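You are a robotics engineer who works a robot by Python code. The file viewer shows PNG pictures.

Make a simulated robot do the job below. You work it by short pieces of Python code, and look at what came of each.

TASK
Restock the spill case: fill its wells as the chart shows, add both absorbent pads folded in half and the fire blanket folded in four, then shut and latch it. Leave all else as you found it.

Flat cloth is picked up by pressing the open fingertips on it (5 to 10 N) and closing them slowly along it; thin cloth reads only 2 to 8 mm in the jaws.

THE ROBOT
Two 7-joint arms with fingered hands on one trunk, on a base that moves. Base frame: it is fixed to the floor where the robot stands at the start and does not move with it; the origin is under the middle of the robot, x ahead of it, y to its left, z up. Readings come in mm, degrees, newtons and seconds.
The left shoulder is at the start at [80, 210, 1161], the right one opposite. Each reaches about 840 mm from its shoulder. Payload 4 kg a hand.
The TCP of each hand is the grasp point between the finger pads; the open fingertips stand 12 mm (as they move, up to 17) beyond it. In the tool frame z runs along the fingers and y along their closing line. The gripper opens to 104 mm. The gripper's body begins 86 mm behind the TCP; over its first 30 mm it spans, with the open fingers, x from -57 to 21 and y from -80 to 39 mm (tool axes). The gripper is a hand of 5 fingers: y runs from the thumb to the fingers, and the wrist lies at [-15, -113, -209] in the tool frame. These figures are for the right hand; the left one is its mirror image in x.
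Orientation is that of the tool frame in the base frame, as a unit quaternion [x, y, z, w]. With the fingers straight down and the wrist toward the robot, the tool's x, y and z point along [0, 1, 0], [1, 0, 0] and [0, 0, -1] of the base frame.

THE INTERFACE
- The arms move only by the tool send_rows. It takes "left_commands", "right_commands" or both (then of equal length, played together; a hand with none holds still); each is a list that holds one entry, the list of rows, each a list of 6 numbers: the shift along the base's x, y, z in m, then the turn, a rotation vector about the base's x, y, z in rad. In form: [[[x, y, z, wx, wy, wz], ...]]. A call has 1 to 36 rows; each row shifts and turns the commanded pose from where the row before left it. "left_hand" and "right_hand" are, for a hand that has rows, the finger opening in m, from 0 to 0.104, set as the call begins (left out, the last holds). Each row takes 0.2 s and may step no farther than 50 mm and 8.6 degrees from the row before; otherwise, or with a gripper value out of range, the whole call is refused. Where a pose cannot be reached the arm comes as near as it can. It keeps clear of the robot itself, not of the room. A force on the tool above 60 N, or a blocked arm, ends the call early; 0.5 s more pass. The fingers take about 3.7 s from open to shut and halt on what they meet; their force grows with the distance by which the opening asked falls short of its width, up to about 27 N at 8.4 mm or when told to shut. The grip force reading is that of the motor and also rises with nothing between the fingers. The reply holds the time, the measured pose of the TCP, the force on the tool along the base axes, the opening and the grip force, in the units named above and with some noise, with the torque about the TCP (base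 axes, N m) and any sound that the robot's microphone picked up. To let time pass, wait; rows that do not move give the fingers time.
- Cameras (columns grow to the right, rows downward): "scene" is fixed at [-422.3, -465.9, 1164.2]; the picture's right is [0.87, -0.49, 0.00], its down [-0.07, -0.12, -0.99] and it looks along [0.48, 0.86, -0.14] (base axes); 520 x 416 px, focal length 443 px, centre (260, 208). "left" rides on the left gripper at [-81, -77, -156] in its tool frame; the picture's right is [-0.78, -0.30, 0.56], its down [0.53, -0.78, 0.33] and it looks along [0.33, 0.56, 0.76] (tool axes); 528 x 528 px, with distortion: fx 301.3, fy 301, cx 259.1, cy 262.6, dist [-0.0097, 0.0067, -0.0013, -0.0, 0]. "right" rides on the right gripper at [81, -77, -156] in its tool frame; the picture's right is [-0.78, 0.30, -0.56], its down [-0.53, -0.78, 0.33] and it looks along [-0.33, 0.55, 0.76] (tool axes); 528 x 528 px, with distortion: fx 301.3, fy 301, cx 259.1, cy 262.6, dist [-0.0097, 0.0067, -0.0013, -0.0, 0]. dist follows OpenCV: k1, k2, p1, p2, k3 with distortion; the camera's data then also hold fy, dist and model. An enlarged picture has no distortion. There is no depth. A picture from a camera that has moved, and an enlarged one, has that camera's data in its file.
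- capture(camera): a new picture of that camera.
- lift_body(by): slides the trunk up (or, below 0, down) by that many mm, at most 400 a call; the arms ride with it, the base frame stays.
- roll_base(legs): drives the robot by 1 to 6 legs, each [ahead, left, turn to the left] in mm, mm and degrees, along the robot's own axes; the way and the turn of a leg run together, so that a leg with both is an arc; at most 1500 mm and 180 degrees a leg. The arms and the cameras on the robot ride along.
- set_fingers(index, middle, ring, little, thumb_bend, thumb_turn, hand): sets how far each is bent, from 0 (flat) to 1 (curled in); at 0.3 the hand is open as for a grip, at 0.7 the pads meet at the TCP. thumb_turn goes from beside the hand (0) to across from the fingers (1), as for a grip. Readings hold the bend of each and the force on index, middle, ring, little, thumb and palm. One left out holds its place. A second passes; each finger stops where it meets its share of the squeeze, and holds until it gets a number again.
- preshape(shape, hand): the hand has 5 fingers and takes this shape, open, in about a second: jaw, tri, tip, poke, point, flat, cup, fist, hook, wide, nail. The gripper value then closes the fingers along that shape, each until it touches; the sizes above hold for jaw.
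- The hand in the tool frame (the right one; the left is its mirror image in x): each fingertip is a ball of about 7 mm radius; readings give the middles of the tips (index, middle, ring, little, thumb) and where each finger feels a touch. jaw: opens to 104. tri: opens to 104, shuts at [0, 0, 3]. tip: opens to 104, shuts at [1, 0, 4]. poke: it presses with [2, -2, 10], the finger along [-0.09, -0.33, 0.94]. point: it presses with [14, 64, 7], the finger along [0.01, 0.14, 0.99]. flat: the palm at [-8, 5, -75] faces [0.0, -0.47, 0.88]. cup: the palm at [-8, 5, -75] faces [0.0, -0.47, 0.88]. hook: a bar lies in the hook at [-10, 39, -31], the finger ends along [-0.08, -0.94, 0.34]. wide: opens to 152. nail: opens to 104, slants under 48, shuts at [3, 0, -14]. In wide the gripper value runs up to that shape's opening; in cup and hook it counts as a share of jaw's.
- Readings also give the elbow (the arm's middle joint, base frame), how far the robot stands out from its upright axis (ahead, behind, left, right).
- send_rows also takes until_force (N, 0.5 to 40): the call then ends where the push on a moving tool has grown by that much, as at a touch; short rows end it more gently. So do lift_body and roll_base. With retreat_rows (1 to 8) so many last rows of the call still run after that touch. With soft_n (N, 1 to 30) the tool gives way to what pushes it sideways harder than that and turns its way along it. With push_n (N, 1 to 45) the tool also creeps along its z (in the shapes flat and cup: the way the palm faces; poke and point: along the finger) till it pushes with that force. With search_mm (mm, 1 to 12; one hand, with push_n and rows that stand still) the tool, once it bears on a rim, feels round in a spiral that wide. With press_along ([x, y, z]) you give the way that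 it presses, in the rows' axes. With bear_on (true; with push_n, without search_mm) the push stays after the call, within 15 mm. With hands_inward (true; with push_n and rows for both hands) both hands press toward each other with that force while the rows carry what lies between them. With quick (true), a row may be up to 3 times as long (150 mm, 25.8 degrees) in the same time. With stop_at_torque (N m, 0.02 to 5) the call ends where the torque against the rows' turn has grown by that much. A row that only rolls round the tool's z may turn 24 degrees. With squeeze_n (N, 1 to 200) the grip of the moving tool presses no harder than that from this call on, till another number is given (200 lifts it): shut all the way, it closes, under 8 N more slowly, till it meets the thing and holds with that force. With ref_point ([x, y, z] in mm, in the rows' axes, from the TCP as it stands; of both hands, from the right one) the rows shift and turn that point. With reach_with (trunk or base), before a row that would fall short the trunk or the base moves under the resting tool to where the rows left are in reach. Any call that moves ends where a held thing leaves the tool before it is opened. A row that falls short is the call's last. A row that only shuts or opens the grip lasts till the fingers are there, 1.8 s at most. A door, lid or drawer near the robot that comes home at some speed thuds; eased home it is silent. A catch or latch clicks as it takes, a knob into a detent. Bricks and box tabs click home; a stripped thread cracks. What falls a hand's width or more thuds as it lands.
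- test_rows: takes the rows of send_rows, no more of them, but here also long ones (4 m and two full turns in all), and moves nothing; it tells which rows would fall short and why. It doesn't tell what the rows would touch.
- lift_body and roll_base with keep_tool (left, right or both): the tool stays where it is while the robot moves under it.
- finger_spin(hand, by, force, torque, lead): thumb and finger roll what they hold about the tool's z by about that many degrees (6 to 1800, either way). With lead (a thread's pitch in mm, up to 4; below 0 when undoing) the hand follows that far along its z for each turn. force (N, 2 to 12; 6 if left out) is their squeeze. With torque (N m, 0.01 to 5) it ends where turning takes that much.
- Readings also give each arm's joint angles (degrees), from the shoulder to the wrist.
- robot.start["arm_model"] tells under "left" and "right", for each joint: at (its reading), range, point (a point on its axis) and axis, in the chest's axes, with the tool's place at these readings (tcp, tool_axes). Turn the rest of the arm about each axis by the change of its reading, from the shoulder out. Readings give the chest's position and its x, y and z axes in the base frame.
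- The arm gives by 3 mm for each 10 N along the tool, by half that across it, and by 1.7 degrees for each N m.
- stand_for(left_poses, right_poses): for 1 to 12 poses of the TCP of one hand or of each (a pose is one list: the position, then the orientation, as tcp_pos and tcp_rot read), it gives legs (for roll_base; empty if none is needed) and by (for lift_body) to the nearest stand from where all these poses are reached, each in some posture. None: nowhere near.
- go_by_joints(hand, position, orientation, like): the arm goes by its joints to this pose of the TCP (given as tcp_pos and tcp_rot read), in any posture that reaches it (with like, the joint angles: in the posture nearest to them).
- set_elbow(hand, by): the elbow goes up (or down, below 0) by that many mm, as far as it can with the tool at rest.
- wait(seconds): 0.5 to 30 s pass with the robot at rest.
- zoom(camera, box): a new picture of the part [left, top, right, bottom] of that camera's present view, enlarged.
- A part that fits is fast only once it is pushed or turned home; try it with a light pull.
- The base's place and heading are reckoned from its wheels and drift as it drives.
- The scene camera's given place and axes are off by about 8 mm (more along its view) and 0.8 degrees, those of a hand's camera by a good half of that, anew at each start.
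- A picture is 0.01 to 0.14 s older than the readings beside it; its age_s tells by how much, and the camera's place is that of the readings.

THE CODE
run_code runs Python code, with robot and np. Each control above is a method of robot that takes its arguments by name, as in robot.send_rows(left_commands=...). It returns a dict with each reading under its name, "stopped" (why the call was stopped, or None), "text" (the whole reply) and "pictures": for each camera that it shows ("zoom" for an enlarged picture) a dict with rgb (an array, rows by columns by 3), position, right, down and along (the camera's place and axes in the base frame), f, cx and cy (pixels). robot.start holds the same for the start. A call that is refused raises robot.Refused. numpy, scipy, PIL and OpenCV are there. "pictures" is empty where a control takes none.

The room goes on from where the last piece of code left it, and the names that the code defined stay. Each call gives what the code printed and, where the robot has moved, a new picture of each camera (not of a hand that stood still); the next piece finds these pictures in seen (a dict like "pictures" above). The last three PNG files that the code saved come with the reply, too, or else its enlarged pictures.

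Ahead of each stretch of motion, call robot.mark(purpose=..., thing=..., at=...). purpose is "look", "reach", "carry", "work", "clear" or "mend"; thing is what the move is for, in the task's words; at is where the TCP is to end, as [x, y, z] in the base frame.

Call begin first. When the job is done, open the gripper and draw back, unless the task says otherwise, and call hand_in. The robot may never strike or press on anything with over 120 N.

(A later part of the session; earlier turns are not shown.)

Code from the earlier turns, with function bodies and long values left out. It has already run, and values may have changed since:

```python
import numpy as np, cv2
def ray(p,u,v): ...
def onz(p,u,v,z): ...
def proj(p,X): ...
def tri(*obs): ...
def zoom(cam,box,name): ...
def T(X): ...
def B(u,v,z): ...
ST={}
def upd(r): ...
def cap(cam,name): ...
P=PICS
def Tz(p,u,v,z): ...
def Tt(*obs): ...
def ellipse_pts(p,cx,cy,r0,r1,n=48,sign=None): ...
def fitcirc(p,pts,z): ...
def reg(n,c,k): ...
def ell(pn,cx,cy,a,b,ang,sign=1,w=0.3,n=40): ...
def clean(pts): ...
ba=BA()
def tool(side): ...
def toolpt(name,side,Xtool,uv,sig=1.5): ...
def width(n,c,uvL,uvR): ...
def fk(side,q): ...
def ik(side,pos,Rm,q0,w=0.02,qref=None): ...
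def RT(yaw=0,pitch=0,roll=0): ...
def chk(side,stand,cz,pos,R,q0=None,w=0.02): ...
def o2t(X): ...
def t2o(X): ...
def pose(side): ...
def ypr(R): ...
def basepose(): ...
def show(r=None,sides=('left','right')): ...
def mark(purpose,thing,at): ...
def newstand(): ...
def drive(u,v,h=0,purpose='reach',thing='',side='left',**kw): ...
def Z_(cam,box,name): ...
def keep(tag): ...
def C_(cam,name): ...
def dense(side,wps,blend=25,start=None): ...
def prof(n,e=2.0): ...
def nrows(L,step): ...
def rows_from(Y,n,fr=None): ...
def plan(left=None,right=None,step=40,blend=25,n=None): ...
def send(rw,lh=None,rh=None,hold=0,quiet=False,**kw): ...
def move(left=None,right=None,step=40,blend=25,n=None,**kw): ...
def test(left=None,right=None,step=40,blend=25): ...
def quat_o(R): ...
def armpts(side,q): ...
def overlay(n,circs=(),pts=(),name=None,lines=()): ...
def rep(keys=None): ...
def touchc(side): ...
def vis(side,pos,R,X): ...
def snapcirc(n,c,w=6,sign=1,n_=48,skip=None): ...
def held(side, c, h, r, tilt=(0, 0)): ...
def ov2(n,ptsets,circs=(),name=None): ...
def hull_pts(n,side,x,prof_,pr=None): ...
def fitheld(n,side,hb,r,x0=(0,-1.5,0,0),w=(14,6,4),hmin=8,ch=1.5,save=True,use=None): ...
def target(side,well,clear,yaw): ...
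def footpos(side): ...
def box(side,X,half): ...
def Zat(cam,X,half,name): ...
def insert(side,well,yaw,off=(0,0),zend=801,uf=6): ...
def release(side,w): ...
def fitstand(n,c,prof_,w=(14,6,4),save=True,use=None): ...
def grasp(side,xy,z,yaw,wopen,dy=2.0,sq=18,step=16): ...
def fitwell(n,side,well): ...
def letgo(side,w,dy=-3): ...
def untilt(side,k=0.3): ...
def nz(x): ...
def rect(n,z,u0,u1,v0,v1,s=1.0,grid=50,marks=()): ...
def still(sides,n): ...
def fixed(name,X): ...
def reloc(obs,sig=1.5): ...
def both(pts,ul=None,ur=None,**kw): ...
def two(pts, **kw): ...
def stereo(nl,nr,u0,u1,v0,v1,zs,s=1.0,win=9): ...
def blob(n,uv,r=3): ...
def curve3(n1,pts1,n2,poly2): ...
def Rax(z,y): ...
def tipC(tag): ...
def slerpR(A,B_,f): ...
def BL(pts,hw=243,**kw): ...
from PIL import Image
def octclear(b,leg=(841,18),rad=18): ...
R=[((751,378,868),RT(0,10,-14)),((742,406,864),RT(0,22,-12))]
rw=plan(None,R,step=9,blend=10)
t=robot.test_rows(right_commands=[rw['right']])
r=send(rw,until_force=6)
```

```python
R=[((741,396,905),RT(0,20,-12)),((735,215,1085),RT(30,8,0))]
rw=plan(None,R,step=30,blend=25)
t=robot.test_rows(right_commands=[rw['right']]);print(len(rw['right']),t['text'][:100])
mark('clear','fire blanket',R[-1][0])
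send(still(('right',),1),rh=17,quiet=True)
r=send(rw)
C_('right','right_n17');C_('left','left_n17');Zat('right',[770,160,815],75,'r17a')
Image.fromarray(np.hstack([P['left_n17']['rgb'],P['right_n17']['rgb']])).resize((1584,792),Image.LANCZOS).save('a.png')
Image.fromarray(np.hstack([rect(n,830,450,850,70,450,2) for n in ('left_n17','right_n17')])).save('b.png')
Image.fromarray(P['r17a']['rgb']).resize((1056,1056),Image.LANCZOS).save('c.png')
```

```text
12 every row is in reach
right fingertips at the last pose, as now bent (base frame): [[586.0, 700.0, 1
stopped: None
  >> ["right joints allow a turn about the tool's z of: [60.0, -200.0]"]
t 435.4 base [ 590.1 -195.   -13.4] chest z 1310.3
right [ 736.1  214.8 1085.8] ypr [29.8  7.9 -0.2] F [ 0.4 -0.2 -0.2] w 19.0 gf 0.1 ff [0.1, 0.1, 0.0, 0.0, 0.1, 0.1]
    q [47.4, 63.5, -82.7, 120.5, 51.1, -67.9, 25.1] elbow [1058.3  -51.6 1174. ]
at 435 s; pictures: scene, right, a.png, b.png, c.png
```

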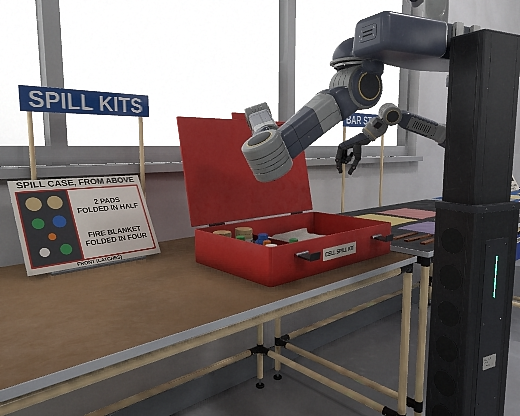

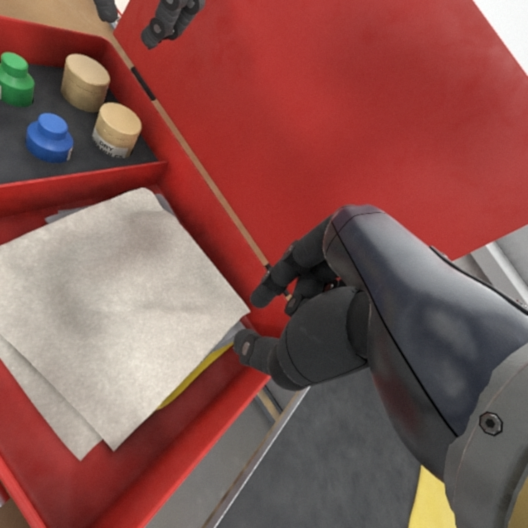

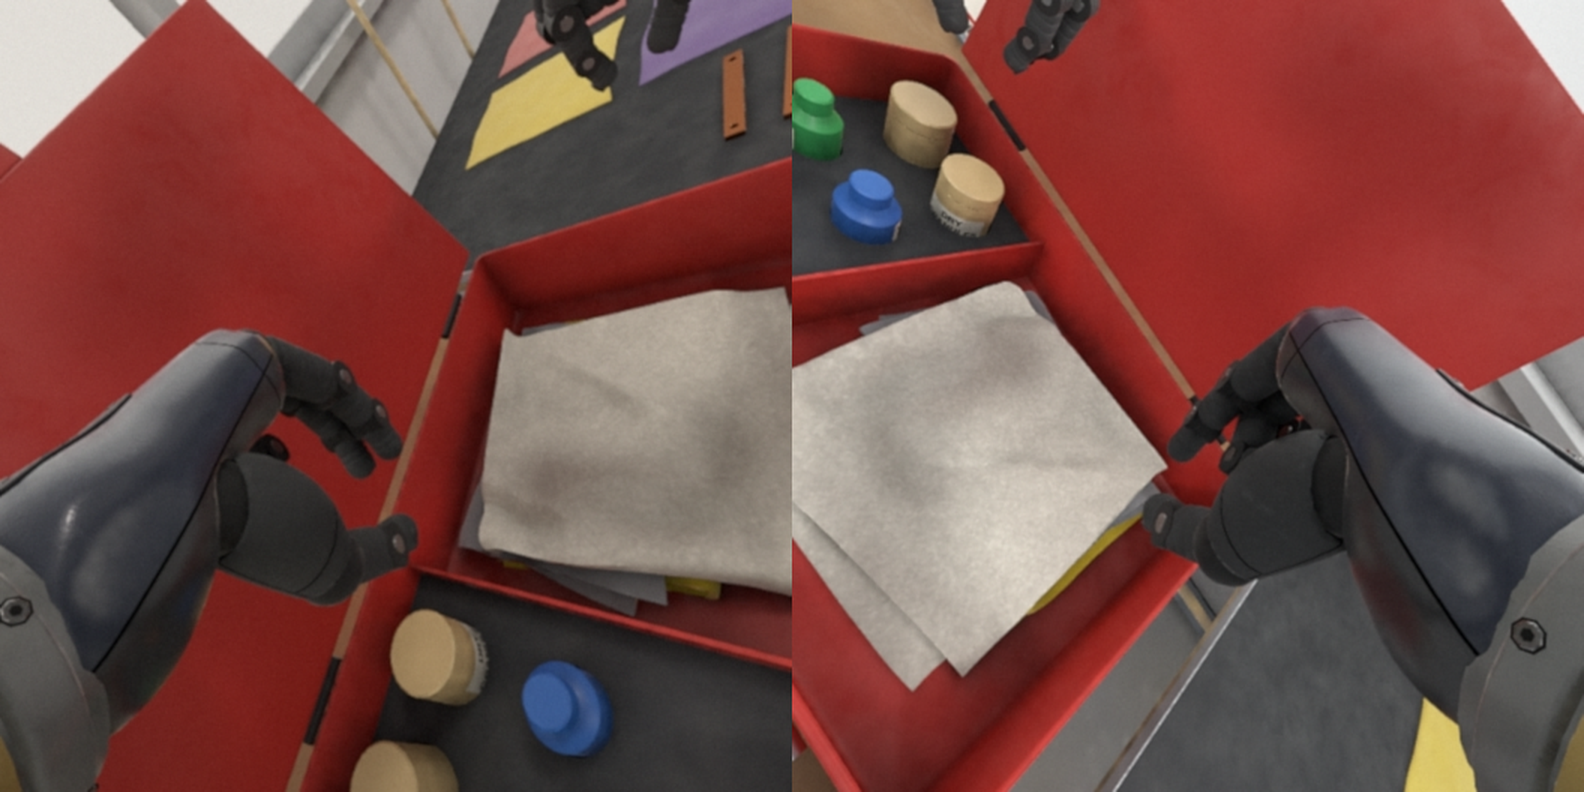

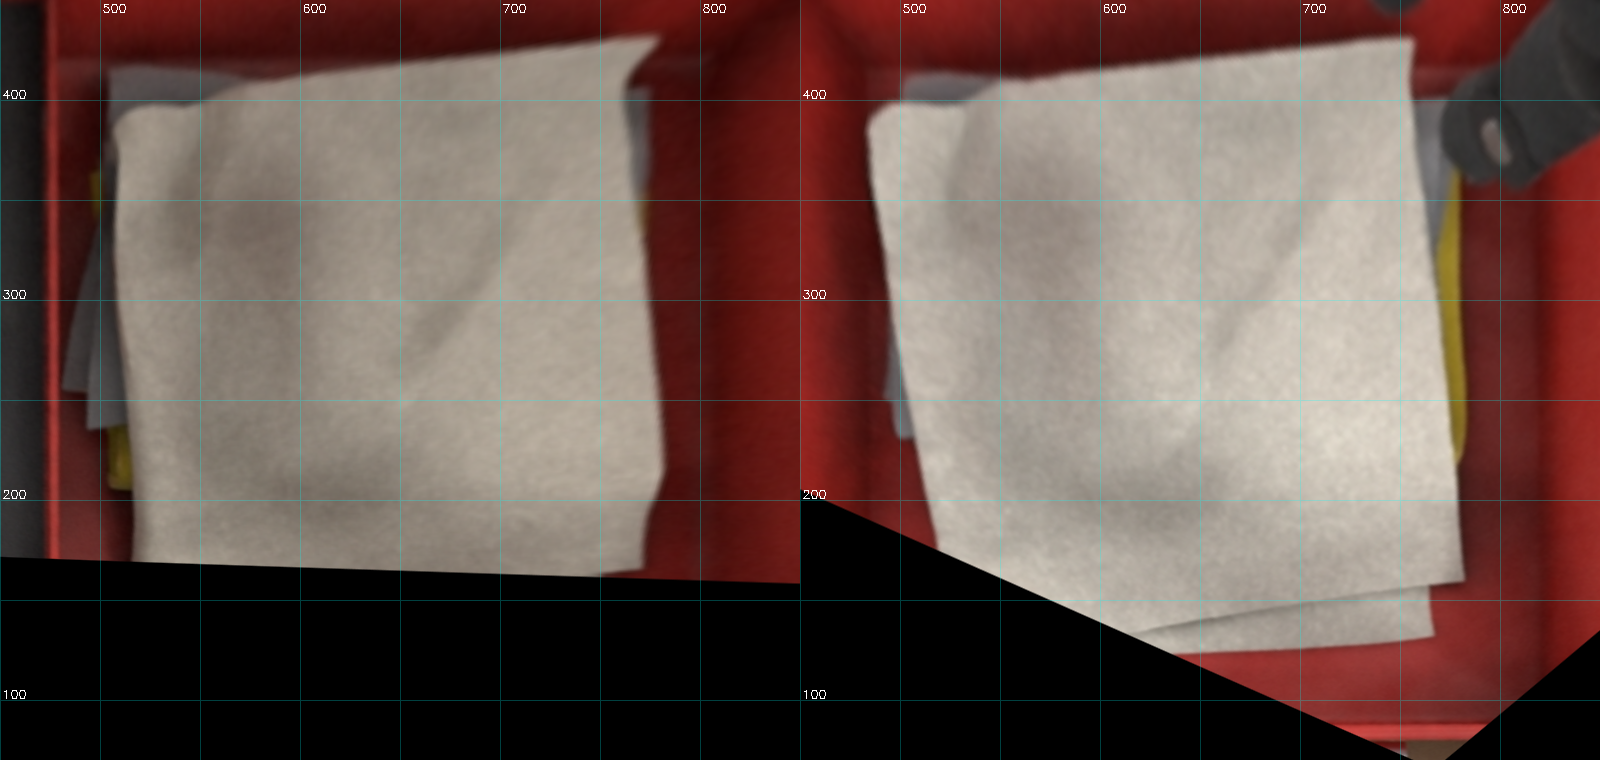

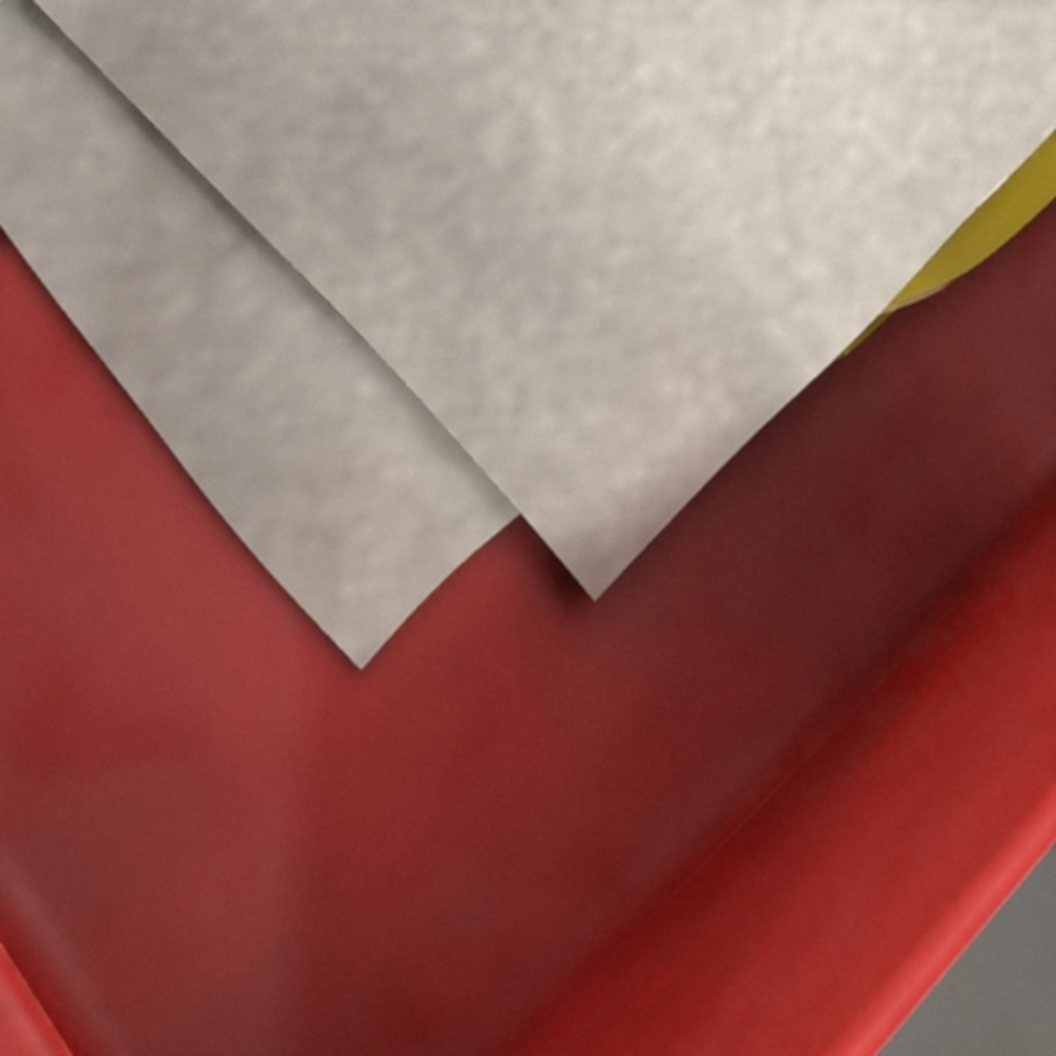

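```python
Zat('scene',[544,525,1275],24,'s_tab');Zat('scene',[340,445,910],18,'s_hL');Zat('left',[750,445,910],40,'l_hR')
Image.fromarray(P['s_tab']['rgb']).resize((1040,832),Image.LANCZOS).save('a.png')
im=P['left_n8']['rgb'][0:160,10:170];im2=P['right_n13']['rgb'][0:120,408:528]
Image.fromarray(np.hstack([cv2.resize(im,(800,800),interpolation=cv2.INTER_CUBIC),cv2.resize(im2,(800,800),interpolation=cv2.INTER_CUBIC)])).save('b.png')
Image.fromarray(np.hstack([cv2.resize(P['s_hL']['rgb'],(1000,800),interpolation=cv2.INTER_CUBIC),cv2.resize(P['l_hR']['rgb'],(800,800),interpolation=cv2.INTER_CUBIC)])).save('c.png')
# latches
print('R lip top outer corners',ba.tri(('s9b',(1296-780)/1.5,297/1.5),('r9b',148/2,177/2)),ba.tri(('s9b',(1428-780)/1.5,271/1.5),('r9b',56/2,387/2)))
print('R pin ends',ba.tri(('s9b',(1043-780)/1.5,331/1.5),('r9b',436/2,205/2)))
print([k for k in P if k.startswith(('l23','left23','left24','left25','s3b','r1b'))])
```

```text
R lip top outer corners (array([705.6,  23.3, 887.2]), [2.0, 2.0]) (array([744.8,  22.3, 886.9]), [0.8, 0.8])
R pin ends (array([702.8,  75. , 873.4]), [1.1, 1.1])
['r1b', 's3b', 'l23a', 'left23', 'l23b', 'left24', 'left25']
at 435 s; pictures: a.png, b.png, c.png
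```

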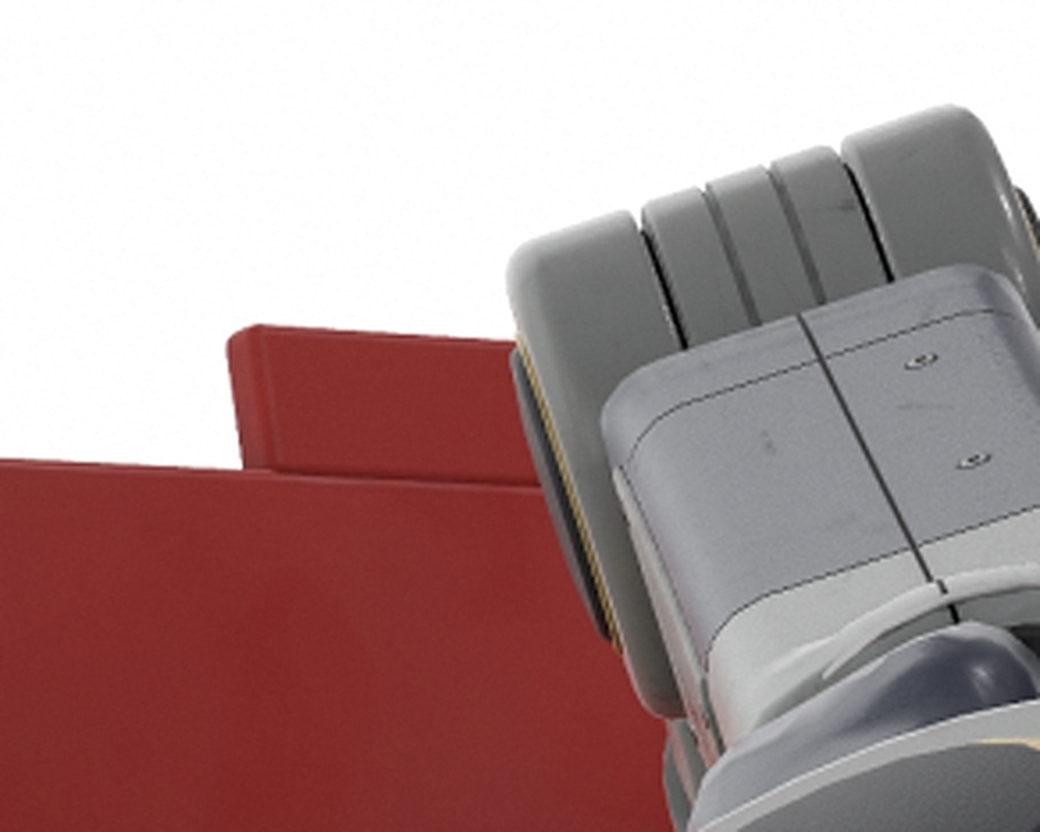

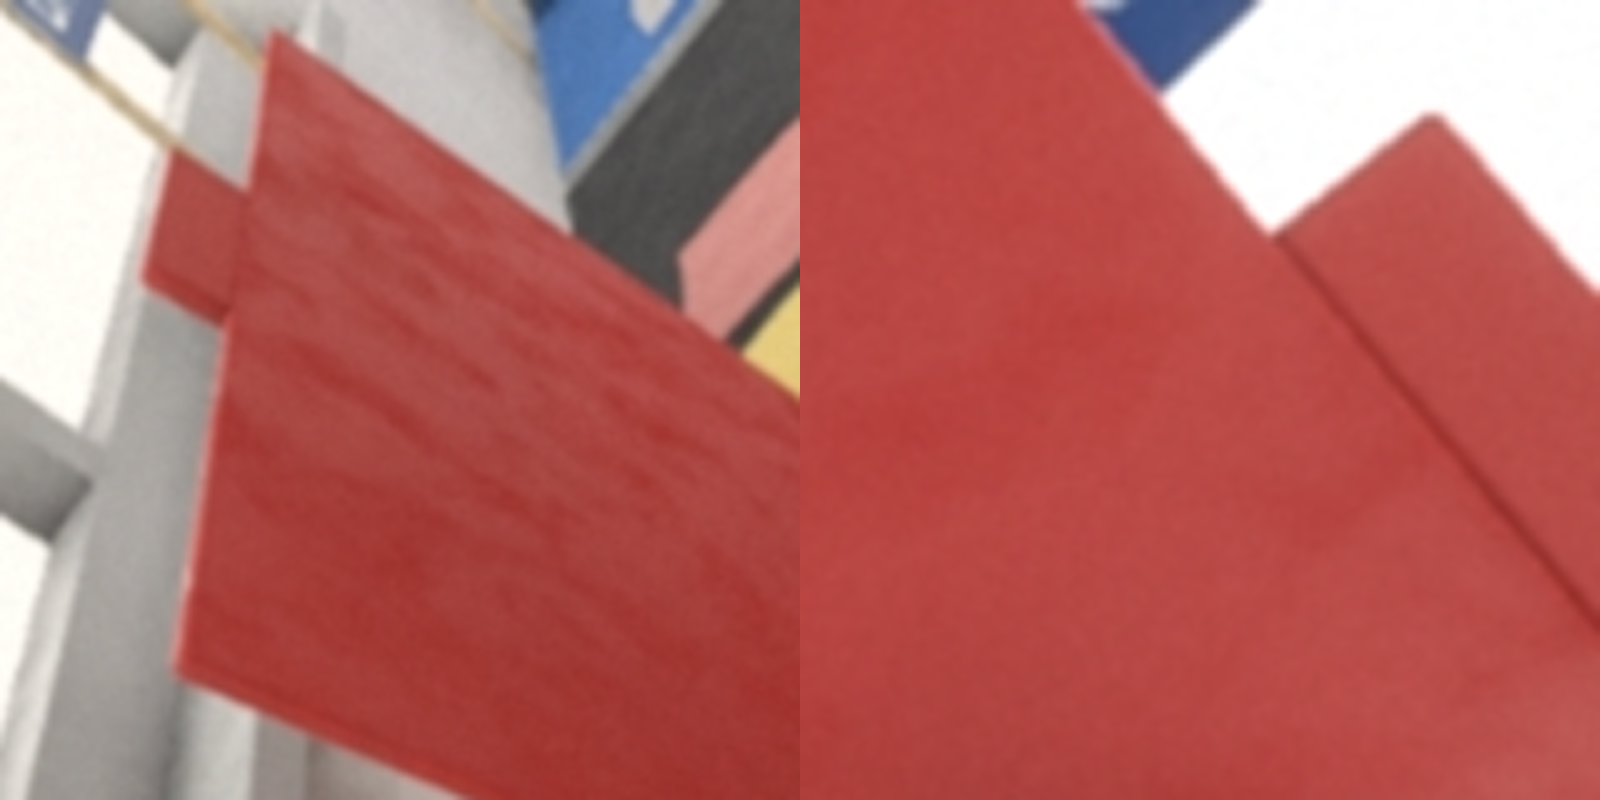

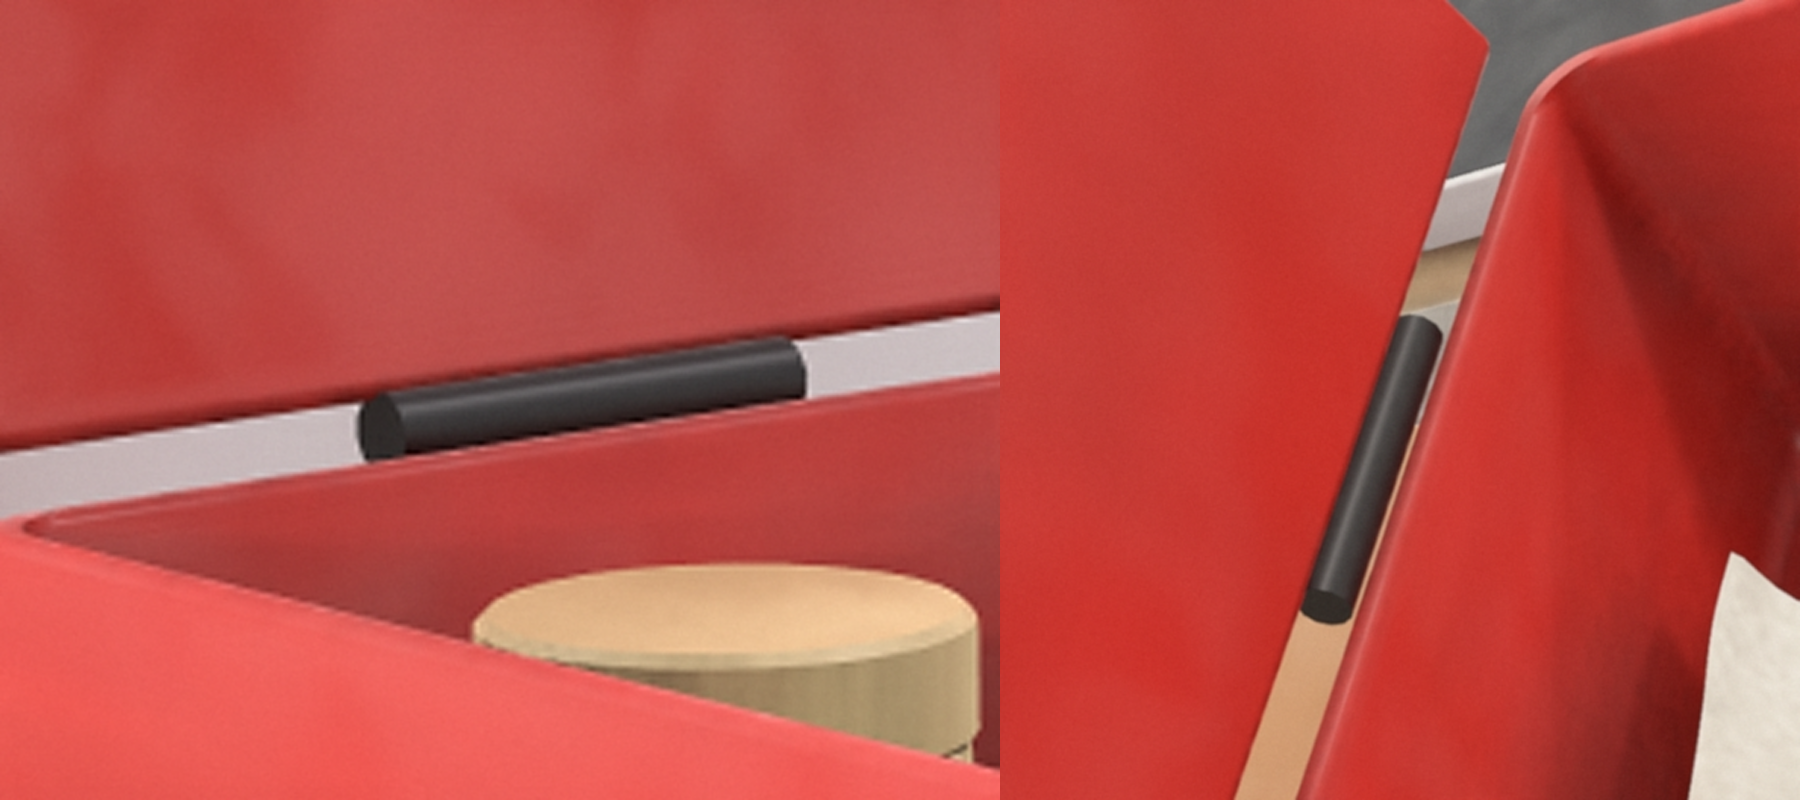

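```python
l8=lambda x,y:('left_n8',10+(x+0.5)/5-0.5,(y+0.5)/5-0.5);r13=lambda x,y:('right_n13',408+(x-800+0.5)/6.667-0.5,(y+0.5)/6.667-0.5)
print('tab TL',ba.tri(('s_tab',258/2,325/2),l8(146,279),r13(1433,114)))
print('tab BL',ba.tri(('s_tab',268/2,470/2),l8(224,325),r13(1274,237)))
print('tab TR',ba.tri(('scene_n1',514/2,229/2),l8(176,148)))
print('lid TL',ba.tri(('scene_n9',177.5,117),l8(178,675)))
print('lid TR',ba.tri(('left_n13',134,-1),l8(275,33),('s_n10',168/2,57/2)))
print('hinge R left end',ba.tri(('l_hR',(1324-1000)/1.515,606/1.515),('r15',0,0)) if False else ba.tri(('l_hR',(1324-1000)/1.515,606/1.515),('s_n10',121/2,581/2)))
print('hinge R',ba.tri(('l_hR',(1324-1000)/1.515,606/1.515),('right_n16',284,207)))
print('hinge L left end on u=316',ba.onplane('s_hL',[(381/1.923,428/1.923)],1,445))
print('hinge L',ba.tri(('s_hL',381/1.923,428/1.923),('left_n13',205,494),('right_n17',134,69)))
print('L latch',ba.tri(('s9a',207/1.5,340/1.5),('r9a',99/2,300/2)), ba.tri(('s9a',466/1.5,309/1.5),('right_n11',203,41)),ba.tri(('s9a',645/1.5,270/1.5),('right_n11',181,73)))
print('L latch bottom outer',ba.onplane('s9a',[(468/1.5,445/1.5),(637/1.5,402/1.5)],1,22),'R',ba.onplane('s9b',[((1297-780)/1.5,413/1.5),((1417-780)/1.5,383/1.5)],1,22))
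```

```text
tab TL (array([ 484.5,  527.1, 1288. ]), [2.8, 3.1, 1.6])
tab BL (array([ 483.8,  523. , 1264.8]), [2.1, 2.2, 1.3])
tab TR (array([ 601.8,  525.2, 1286.9]), [0.9, 0.9])
lid TL (array([ 260.6,  527.9, 1261.6]), [1.5, 1.5])
lid TR (array([ 831.4,  522.6, 1261.9]), [2.4, 1.0, 1.5])
hinge R left end (array([708.1, 445.8, 910.6]), [1.6, 1.6])
hinge R (array([706.6, 446.4, 911.4]), [0.2, 0.2])
hinge L left end on u=316 [321.6 445.  910.6]
hinge L (array([321.4, 444.3, 911.1]), [0.5, 0.9, 0.9])
L latch (array([339.8,  71.8, 874.7]), [0.6, 0.6]) (array([345.2,  22.5, 887.6]), [0.9, 0.9]) (array([397.7,  28.2, 883. ]), [3.9, 3.9])
L latch bottom outer [[344.2  22.  867.2]
 [383.4  22.  867.1]] R [[701.5  22.  866.9]
 [740.6  22.  866.7]]
at 435 s; pictures: none, as the robot has not moved
```

```python
HV,HZ=445,911
def lidpose(th,u=560,yaw=0,p0=24,p1=60,R0=363,R1=372.5,n=2.0):
    f=(102-th)/102;R_=R0+(R1-R0)*f;a=np.radians(th)
    return (np.array([u,HV-R_*np.cos(a)+n*np.sin(a),HZ+R_*np.sin(a)+n*np.cos(a)]),RT(yaw,p0+(p1-p0)*f))
res=[]
for bu in (500,545,590):
 for bv in (-300,-340,-380):
  for cz in (1200,1260,1310):
    b=(bu,bv,0);q=[20,60,-80,70,30,-60,40];ms=[];es=[]
    for th in (102,75,50,25,0):
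        p,R_=lidpose(th);q,e,m,el=chk('right',b,cz,p,R_,q);ms.append(m);es.append(e)
    q,e,m,el=chk('right',b,cz,(723,40,875),RT(0,58),q);ms.append(m);es.append(e)
    q2,e,m,el2=chk('left',b,cz,(364,40,875),RT(0,58),[20,30,-60,70,30,-30,-40]);ms.append(m);es.append(e)
    print(b,cz,'clr %.0f'%octclear(b),np.round(es).astype(int),np.round(ms).astype(int),q.round(),q2.round())
```

```text
(500, -300, 0) 1200 clr 178 [6 0 0 0 0 0 0] [ 0 39 25 11 38  9 20] [ -58.  -57.    7.  110. -113.  -62.  136.] [-21. -46. -10. 109.  40.  44. -42.]
(500, -300, 0) 1260 clr 178 [  0   0   0   0   4 113   0] [13 31 23 18  0  0 26] [  45.   41. -147.   97.  -51. -115.  118.] [-24. -40.  -9.  95.  39.  52. -37.]
(500, -300, 0) 1310 clr 178 [  0   0   0   0   5 109   0] [22 35 24 11  0  0 19] [  43.   21. -147.   50.  -66. -115.  145.] [  67.  -47.   -9.   82.  114.  -73. -151.]
(500, -340, 0) 1200 clr 206 [33  0  0  0  0 66  0] [ 0 26 22 16  3  0 25] [ 107.   59. -147.  113.  -91.  -38.  132.] [ -6. -41. -11. 108.  26.  32. -31.]
(500, -340, 0) 1260 clr 206 [21  0  0  0  0 93  0] [ 0 39 26 22  1  0 31] [  63.   44. -147.   98.  -61.  -93.  116.] [-15. -35.  -8.  94.  32.  43. -31.]
(500, -340, 0) 1310 clr 206 [14  0  0  0  0  0  0] [ 0 41 31 29 48 26 36] [ -68.  -40.   14.   82. -114.  -66.  146.] [-22. -30.  -6.  81.  36.  51. -30.]
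(500, -380, 0) 1200 clr 235 [61  0  0  0  0 35  0] [ 0 21 29 22 12  0 32] [ 107.   51. -147.  108.  -96.  -42.  132.] [  2. -34. -14. 105.  19.  25. -26.]
(500, -380, 0) 1260 clr 235 [50  0  0  0  0 43  0] [ 0 28 32 27  9  0 36] [ 107.   43. -147.   91. -114.  -45.  149.] [ -1. -30. -12.  92.  18.  35. -22.]
(500, -380, 0) 1310 clr 235 [44  0  0  0  0 41  0] [ 0 36 38 30 10  0 41] [ 107.   34. -147.   73. -128.  -54.  161.] [ -5. -25. -10.  79.  20.  43. -20.]
(545, -300, 0) 1200 clr 146 [14  0  0  0  0  0  0] [ 0 43 31 18 43 16 16] [ -59.  -50.    2.  110. -111.  -65.  127.] [-17. -50.  -1. 110.  29.  40. -25.]
(545, -300, 0) 1260 clr 146 [2 0 0 0 0 0 0] [ 0 37 29 24 46 22 22] [ -62.  -44.    2.   96. -112.  -69.  134.] [-14. -44.  -2.  96.  21.  46. -17.]
(545, -300, 0) 1310 clr 146 [ 0  0  0  0  0 85  0] [11 33 27 21  5  0 28] [  36.   26. -147.   67.  -58. -115.  133.] [-16. -38.  -1.  83.  21.  52. -16.]
(545, -340, 0) 1200 clr 174 [41  0  0  0  0  0  0] [ 0 33 25 22 45 21 23] [ -57.  -45.    9.  109. -109.  -55.  126.] [ -3. -43.  -2. 109.   9.  30.  -9.]
(545, -340, 0) 1260 clr 174 [29  0  0  0  0  0  0] [ 0 48 36 28 52 26 28] [ -62.  -40.   10.   95. -112.  -62.  134.] [-12. -38.   0.  95.  19.  40. -16.]
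(545, -340, 0) 1310 clr 174 [23  0  0  0  0  0  0] [ 0 41 36 35 49 31 33] [ -66.  -35.   10.   82. -113.  -67.  140.] [ -8. -33.  -1.  82.  12.  46. -10.]
(545, -380, 0) 1200 clr 203 [69  0  0  0  0 39  0] [ 0 22 26 25 21  0 31] [  73.   49. -147.  109.  -70.  -77.  113.] [  5. -35.  -5. 106.  -3.  24.  -0.]
(545, -380, 0) 1260 clr 203 [59  0  0  0  0 47  0] [ 0 28 28 33 19  0 35] [  67.   41. -147.   92.  -73.  -82.  122.] [  4. -31.  -4.  93.  -1.  33.  -1.]
(545, -380, 0) 1310 clr 203 [53  0  0  0  0 45  0] [ 0 42 36 39 21  0 40] [  68.   32. -147.   72.  -84.  -82.  135.] [ -6. -26.  -1.  80.   9.  42.  -8.]
(590, -300, 0) 1200 clr 114 [25  0  0  0  0  0  0] [ 0 41 38 26 46 24 15] [ -58.  -42.   -3.  109. -110.  -66.  118.] [ -1. -51.   7. 110.  -5.  36.  10.]
(590, -300, 0) 1260 clr 114 [13  0  0  0  0  0  0] [ 0 50 36 32 43 29 21] [ -60.  -37.   -3.   95. -112.  -70.  127.] [ -6. -45.   7.  96.   2.  44.   3.]
(590, -300, 0) 1310 clr 114 [5 0 0 0 0 0 0] [ 0 49 36 38 39 34 26] [ -61.  -32.   -2.   82. -113.  -74.  134.] [-14. -40.   7.  83.  12.  51.  -3.]
(590, -340, 0) 1200 clr 143 [51  0  0  0  0  0  0] [ 0 38 44 30 51 28 24] [ -57.  -38.    4.  107. -108.  -58.  118.] [ 14. -42.   4. 108. -31.  33.  31.]
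(590, -340, 0) 1260 clr 143 [40  0  0  0  0  0  0] [ 0 49 42 35 48 32 28] [ -60.  -34.    5.   94. -111.  -63.  127.] [  2. -38.   6.  95. -11.  39.  13.]
(590, -340, 0) 1310 clr 143 [34  0  0  0  0  0  0] [ 0 51 43 41 45 37 33] [ -63.  -29.    5.   81. -113.  -67.  135.] [ -5. -33.   8.  82.  -1.  46.   5.]
(590, -380, 0) 1200 clr 171 [79  0  0  0  0  0  0] [ 0 31 45 34 54 33 32] [ -56.  -33.   11.  105. -106.  -50.  117.] [ 13. -34.   2. 106. -33.  27.  32.]
(590, -380, 0) 1260 clr 171 [69  0  0  0  0  0  0] [ 0 46 42 40 54 36 36] [ -61.  -30.   12.   92. -111.  -56.  127.] [ 11. -30.   3.  93. -22.  35.  21.]
(590, -380, 0) 1310 clr 171 [64  0  0  0  0  0  0] [ 0 45 41 45 51 36 40] [ -65.  -25.   14.   79. -114.  -61.  136.] [  5. -26.   5.  80. -14.  42.  13.]
at 435 s; pictures: none, as the robot has not moved
```

```python
for b in ((555,-300,0),(570,-295,0)):
    for p0 in (24,30):
        p,R_=lidpose(102,u=575,p0=p0,R0=402);print(b,p0,p.round(),chk('right',b,1310,p,R_,[20,60,-80,70,30,-60,40])[:3])
r=drive(560,-295,0,'reach','lid of the spill case',side='right');show(r)
C_('left','left_n18');C_('right','right_n18')
for n in ('left_n18','right_n18'):
    overlay(n,pts=[np.array(ba.par[k])[:3] for k in ('top_white','top_greenF','top_orange','top_greenM','top_blue','top_tanL','top_tanR','lidBR','lidBL','divT')])
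Image.fromarray(np.hstack([np.array(Image.open('ov_left_n18.png')),np.array(Image.open('ov_right_n18.png'))])).resize((1584,792),Image.LANCZOS).save('a.png')
```

```text
(555, -300, 0) 24 [ 575.  531. 1304.] (array([-17.7, 102. ,  19.8,   2. , -40.9, -45.2,  23.4]), np.float64(4.148892767561498), np.float64(4.440892098500626e-16))
(555, -300, 0) 30 [ 575.  531. 1304.] (array([-16.1,  93.1, -11.4,  17.2, -12.9, -47.1,  25.6]), np.float64(0.008986024409326667), np.float64(15.158706919077702))
(570, -295, 0) 24 [ 575.  531. 1304.] (array([-18.5, 102. , -24.4,   2. ,   1. , -46.1,  26.3]), np.float64(4.096274832124305), np.float64(4.440892098500626e-16))
(570, -295, 0) 30 [ 575.  531. 1304.] (array([-17.2,  93.2, -14.7,  17.1, -11.8, -47.8,  28.1]), np.float64(0.0068379661295645084), np.float64(15.10645540085341))
stopped: None
t 437.3 base [ 563.2 -286.1   -0.2] chest z 1310.4
left [ 334.5  152.1 1079.6] ypr [-41.7  14.7  -0.1] F [-0.4  0.9  1.2] w 25.1 gf 0.0 ff [0.1, 0.0, 0.0, 0.1, 0.0, 0.0]
    q [88.4, 58.0, -83.0, 115.2, 81.6, -60.3, -23.0] elbow [ 100.  -217.9 1149. ]
right [ 610.2  140.  1085.6] ypr [43.   7.8  0.1] F [-0.9 -0.7 -0.5] w 19.0 gf 0.1 ff [0.0, 0.0, 0.0, 0.1, 0.0, 0.1]
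    q [47.4, 63.4, -82.6, 120.2, 51.4, -67.8, 24.9] elbow [ 984.7  -45.5 1174. ]
at 437 s; pictures: scene, right, left, ov_left_n18.png, ov_right_n18.png, a.png
```

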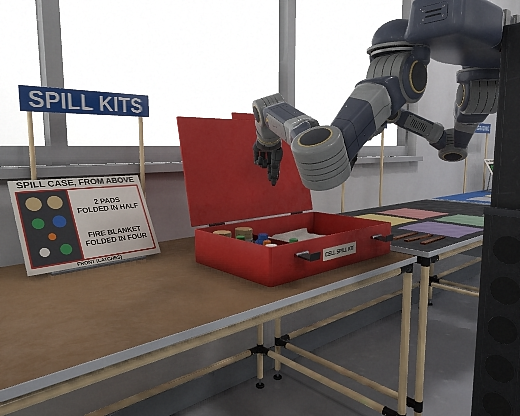

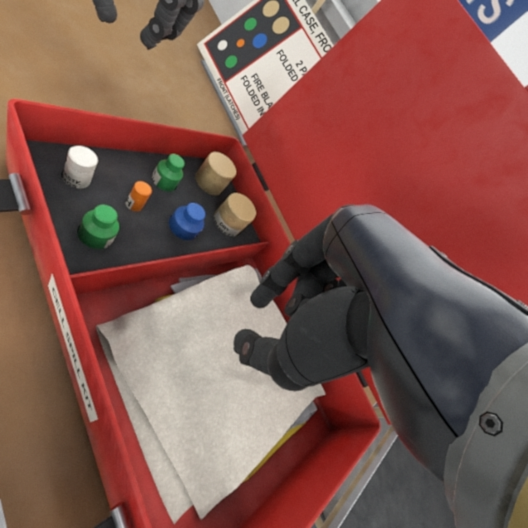

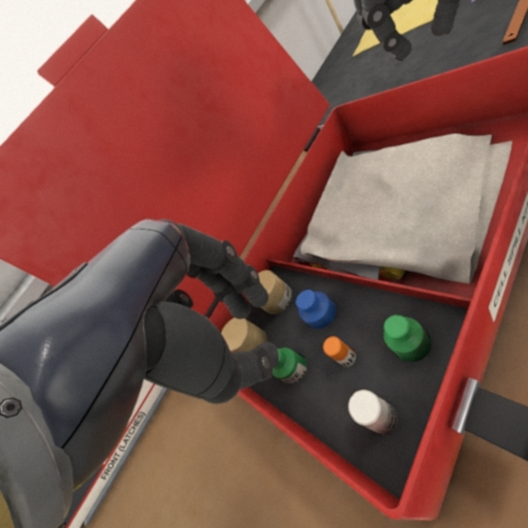

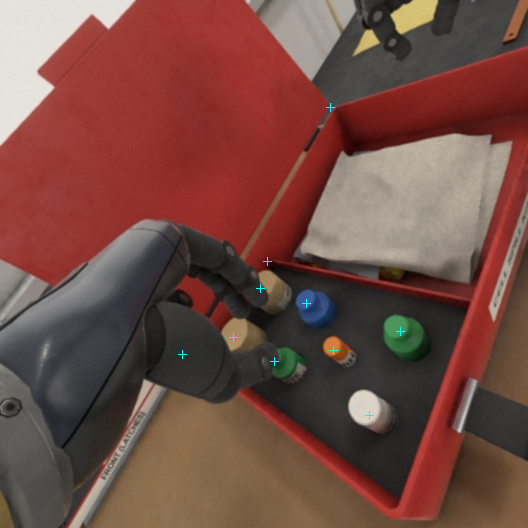

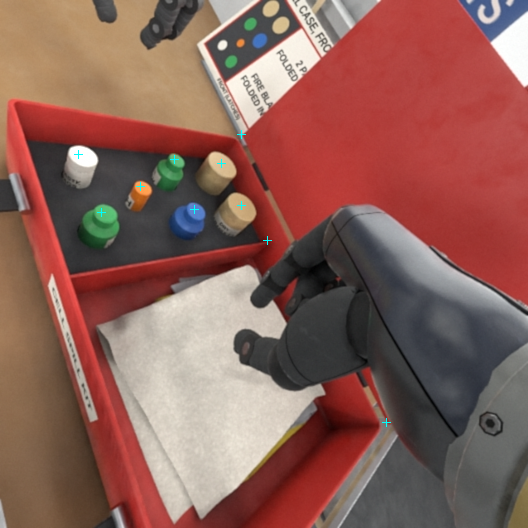

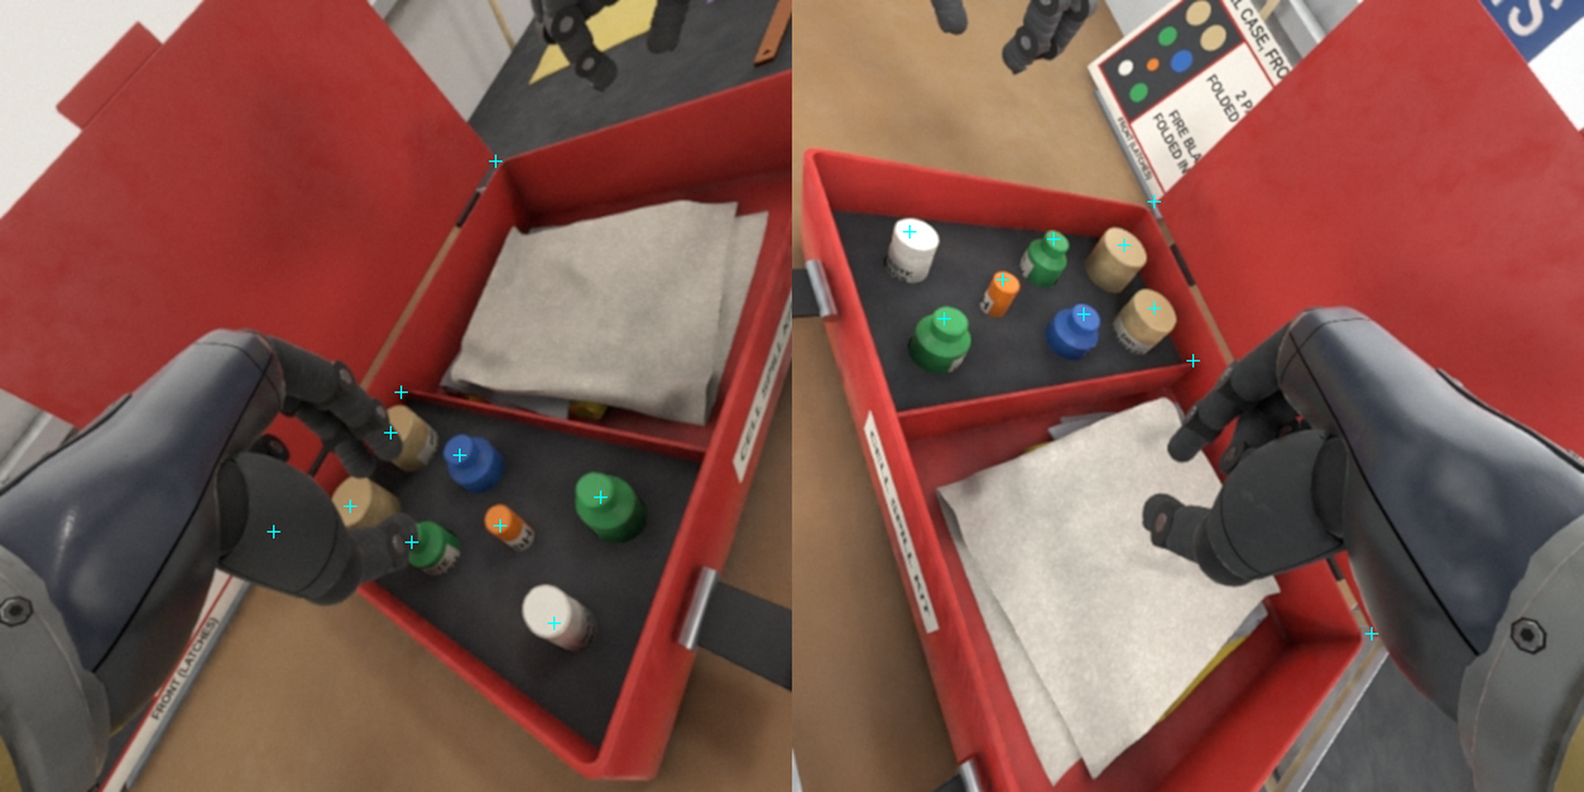

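```python
Z_('right',[50,110,290,350],'r18a');Z_('left',[230,240,490,500],'l18a');Z_('left',[10,0,140,130],'l18t')
Image.fromarray(P['r18a']['rgb']).resize((1056,1056),Image.LANCZOS).save('a.png')
Image.fromarray(P['l18a']['rgb']).resize((1056,1056),Image.LANCZOS).save('b.png')
Image.fromarray(P['l18t']['rgb']).resize((1056,1056),Image.LANCZOS).save('c.png')
```

```text
at 437 s; pictures: a.png, b.png, c.png
```

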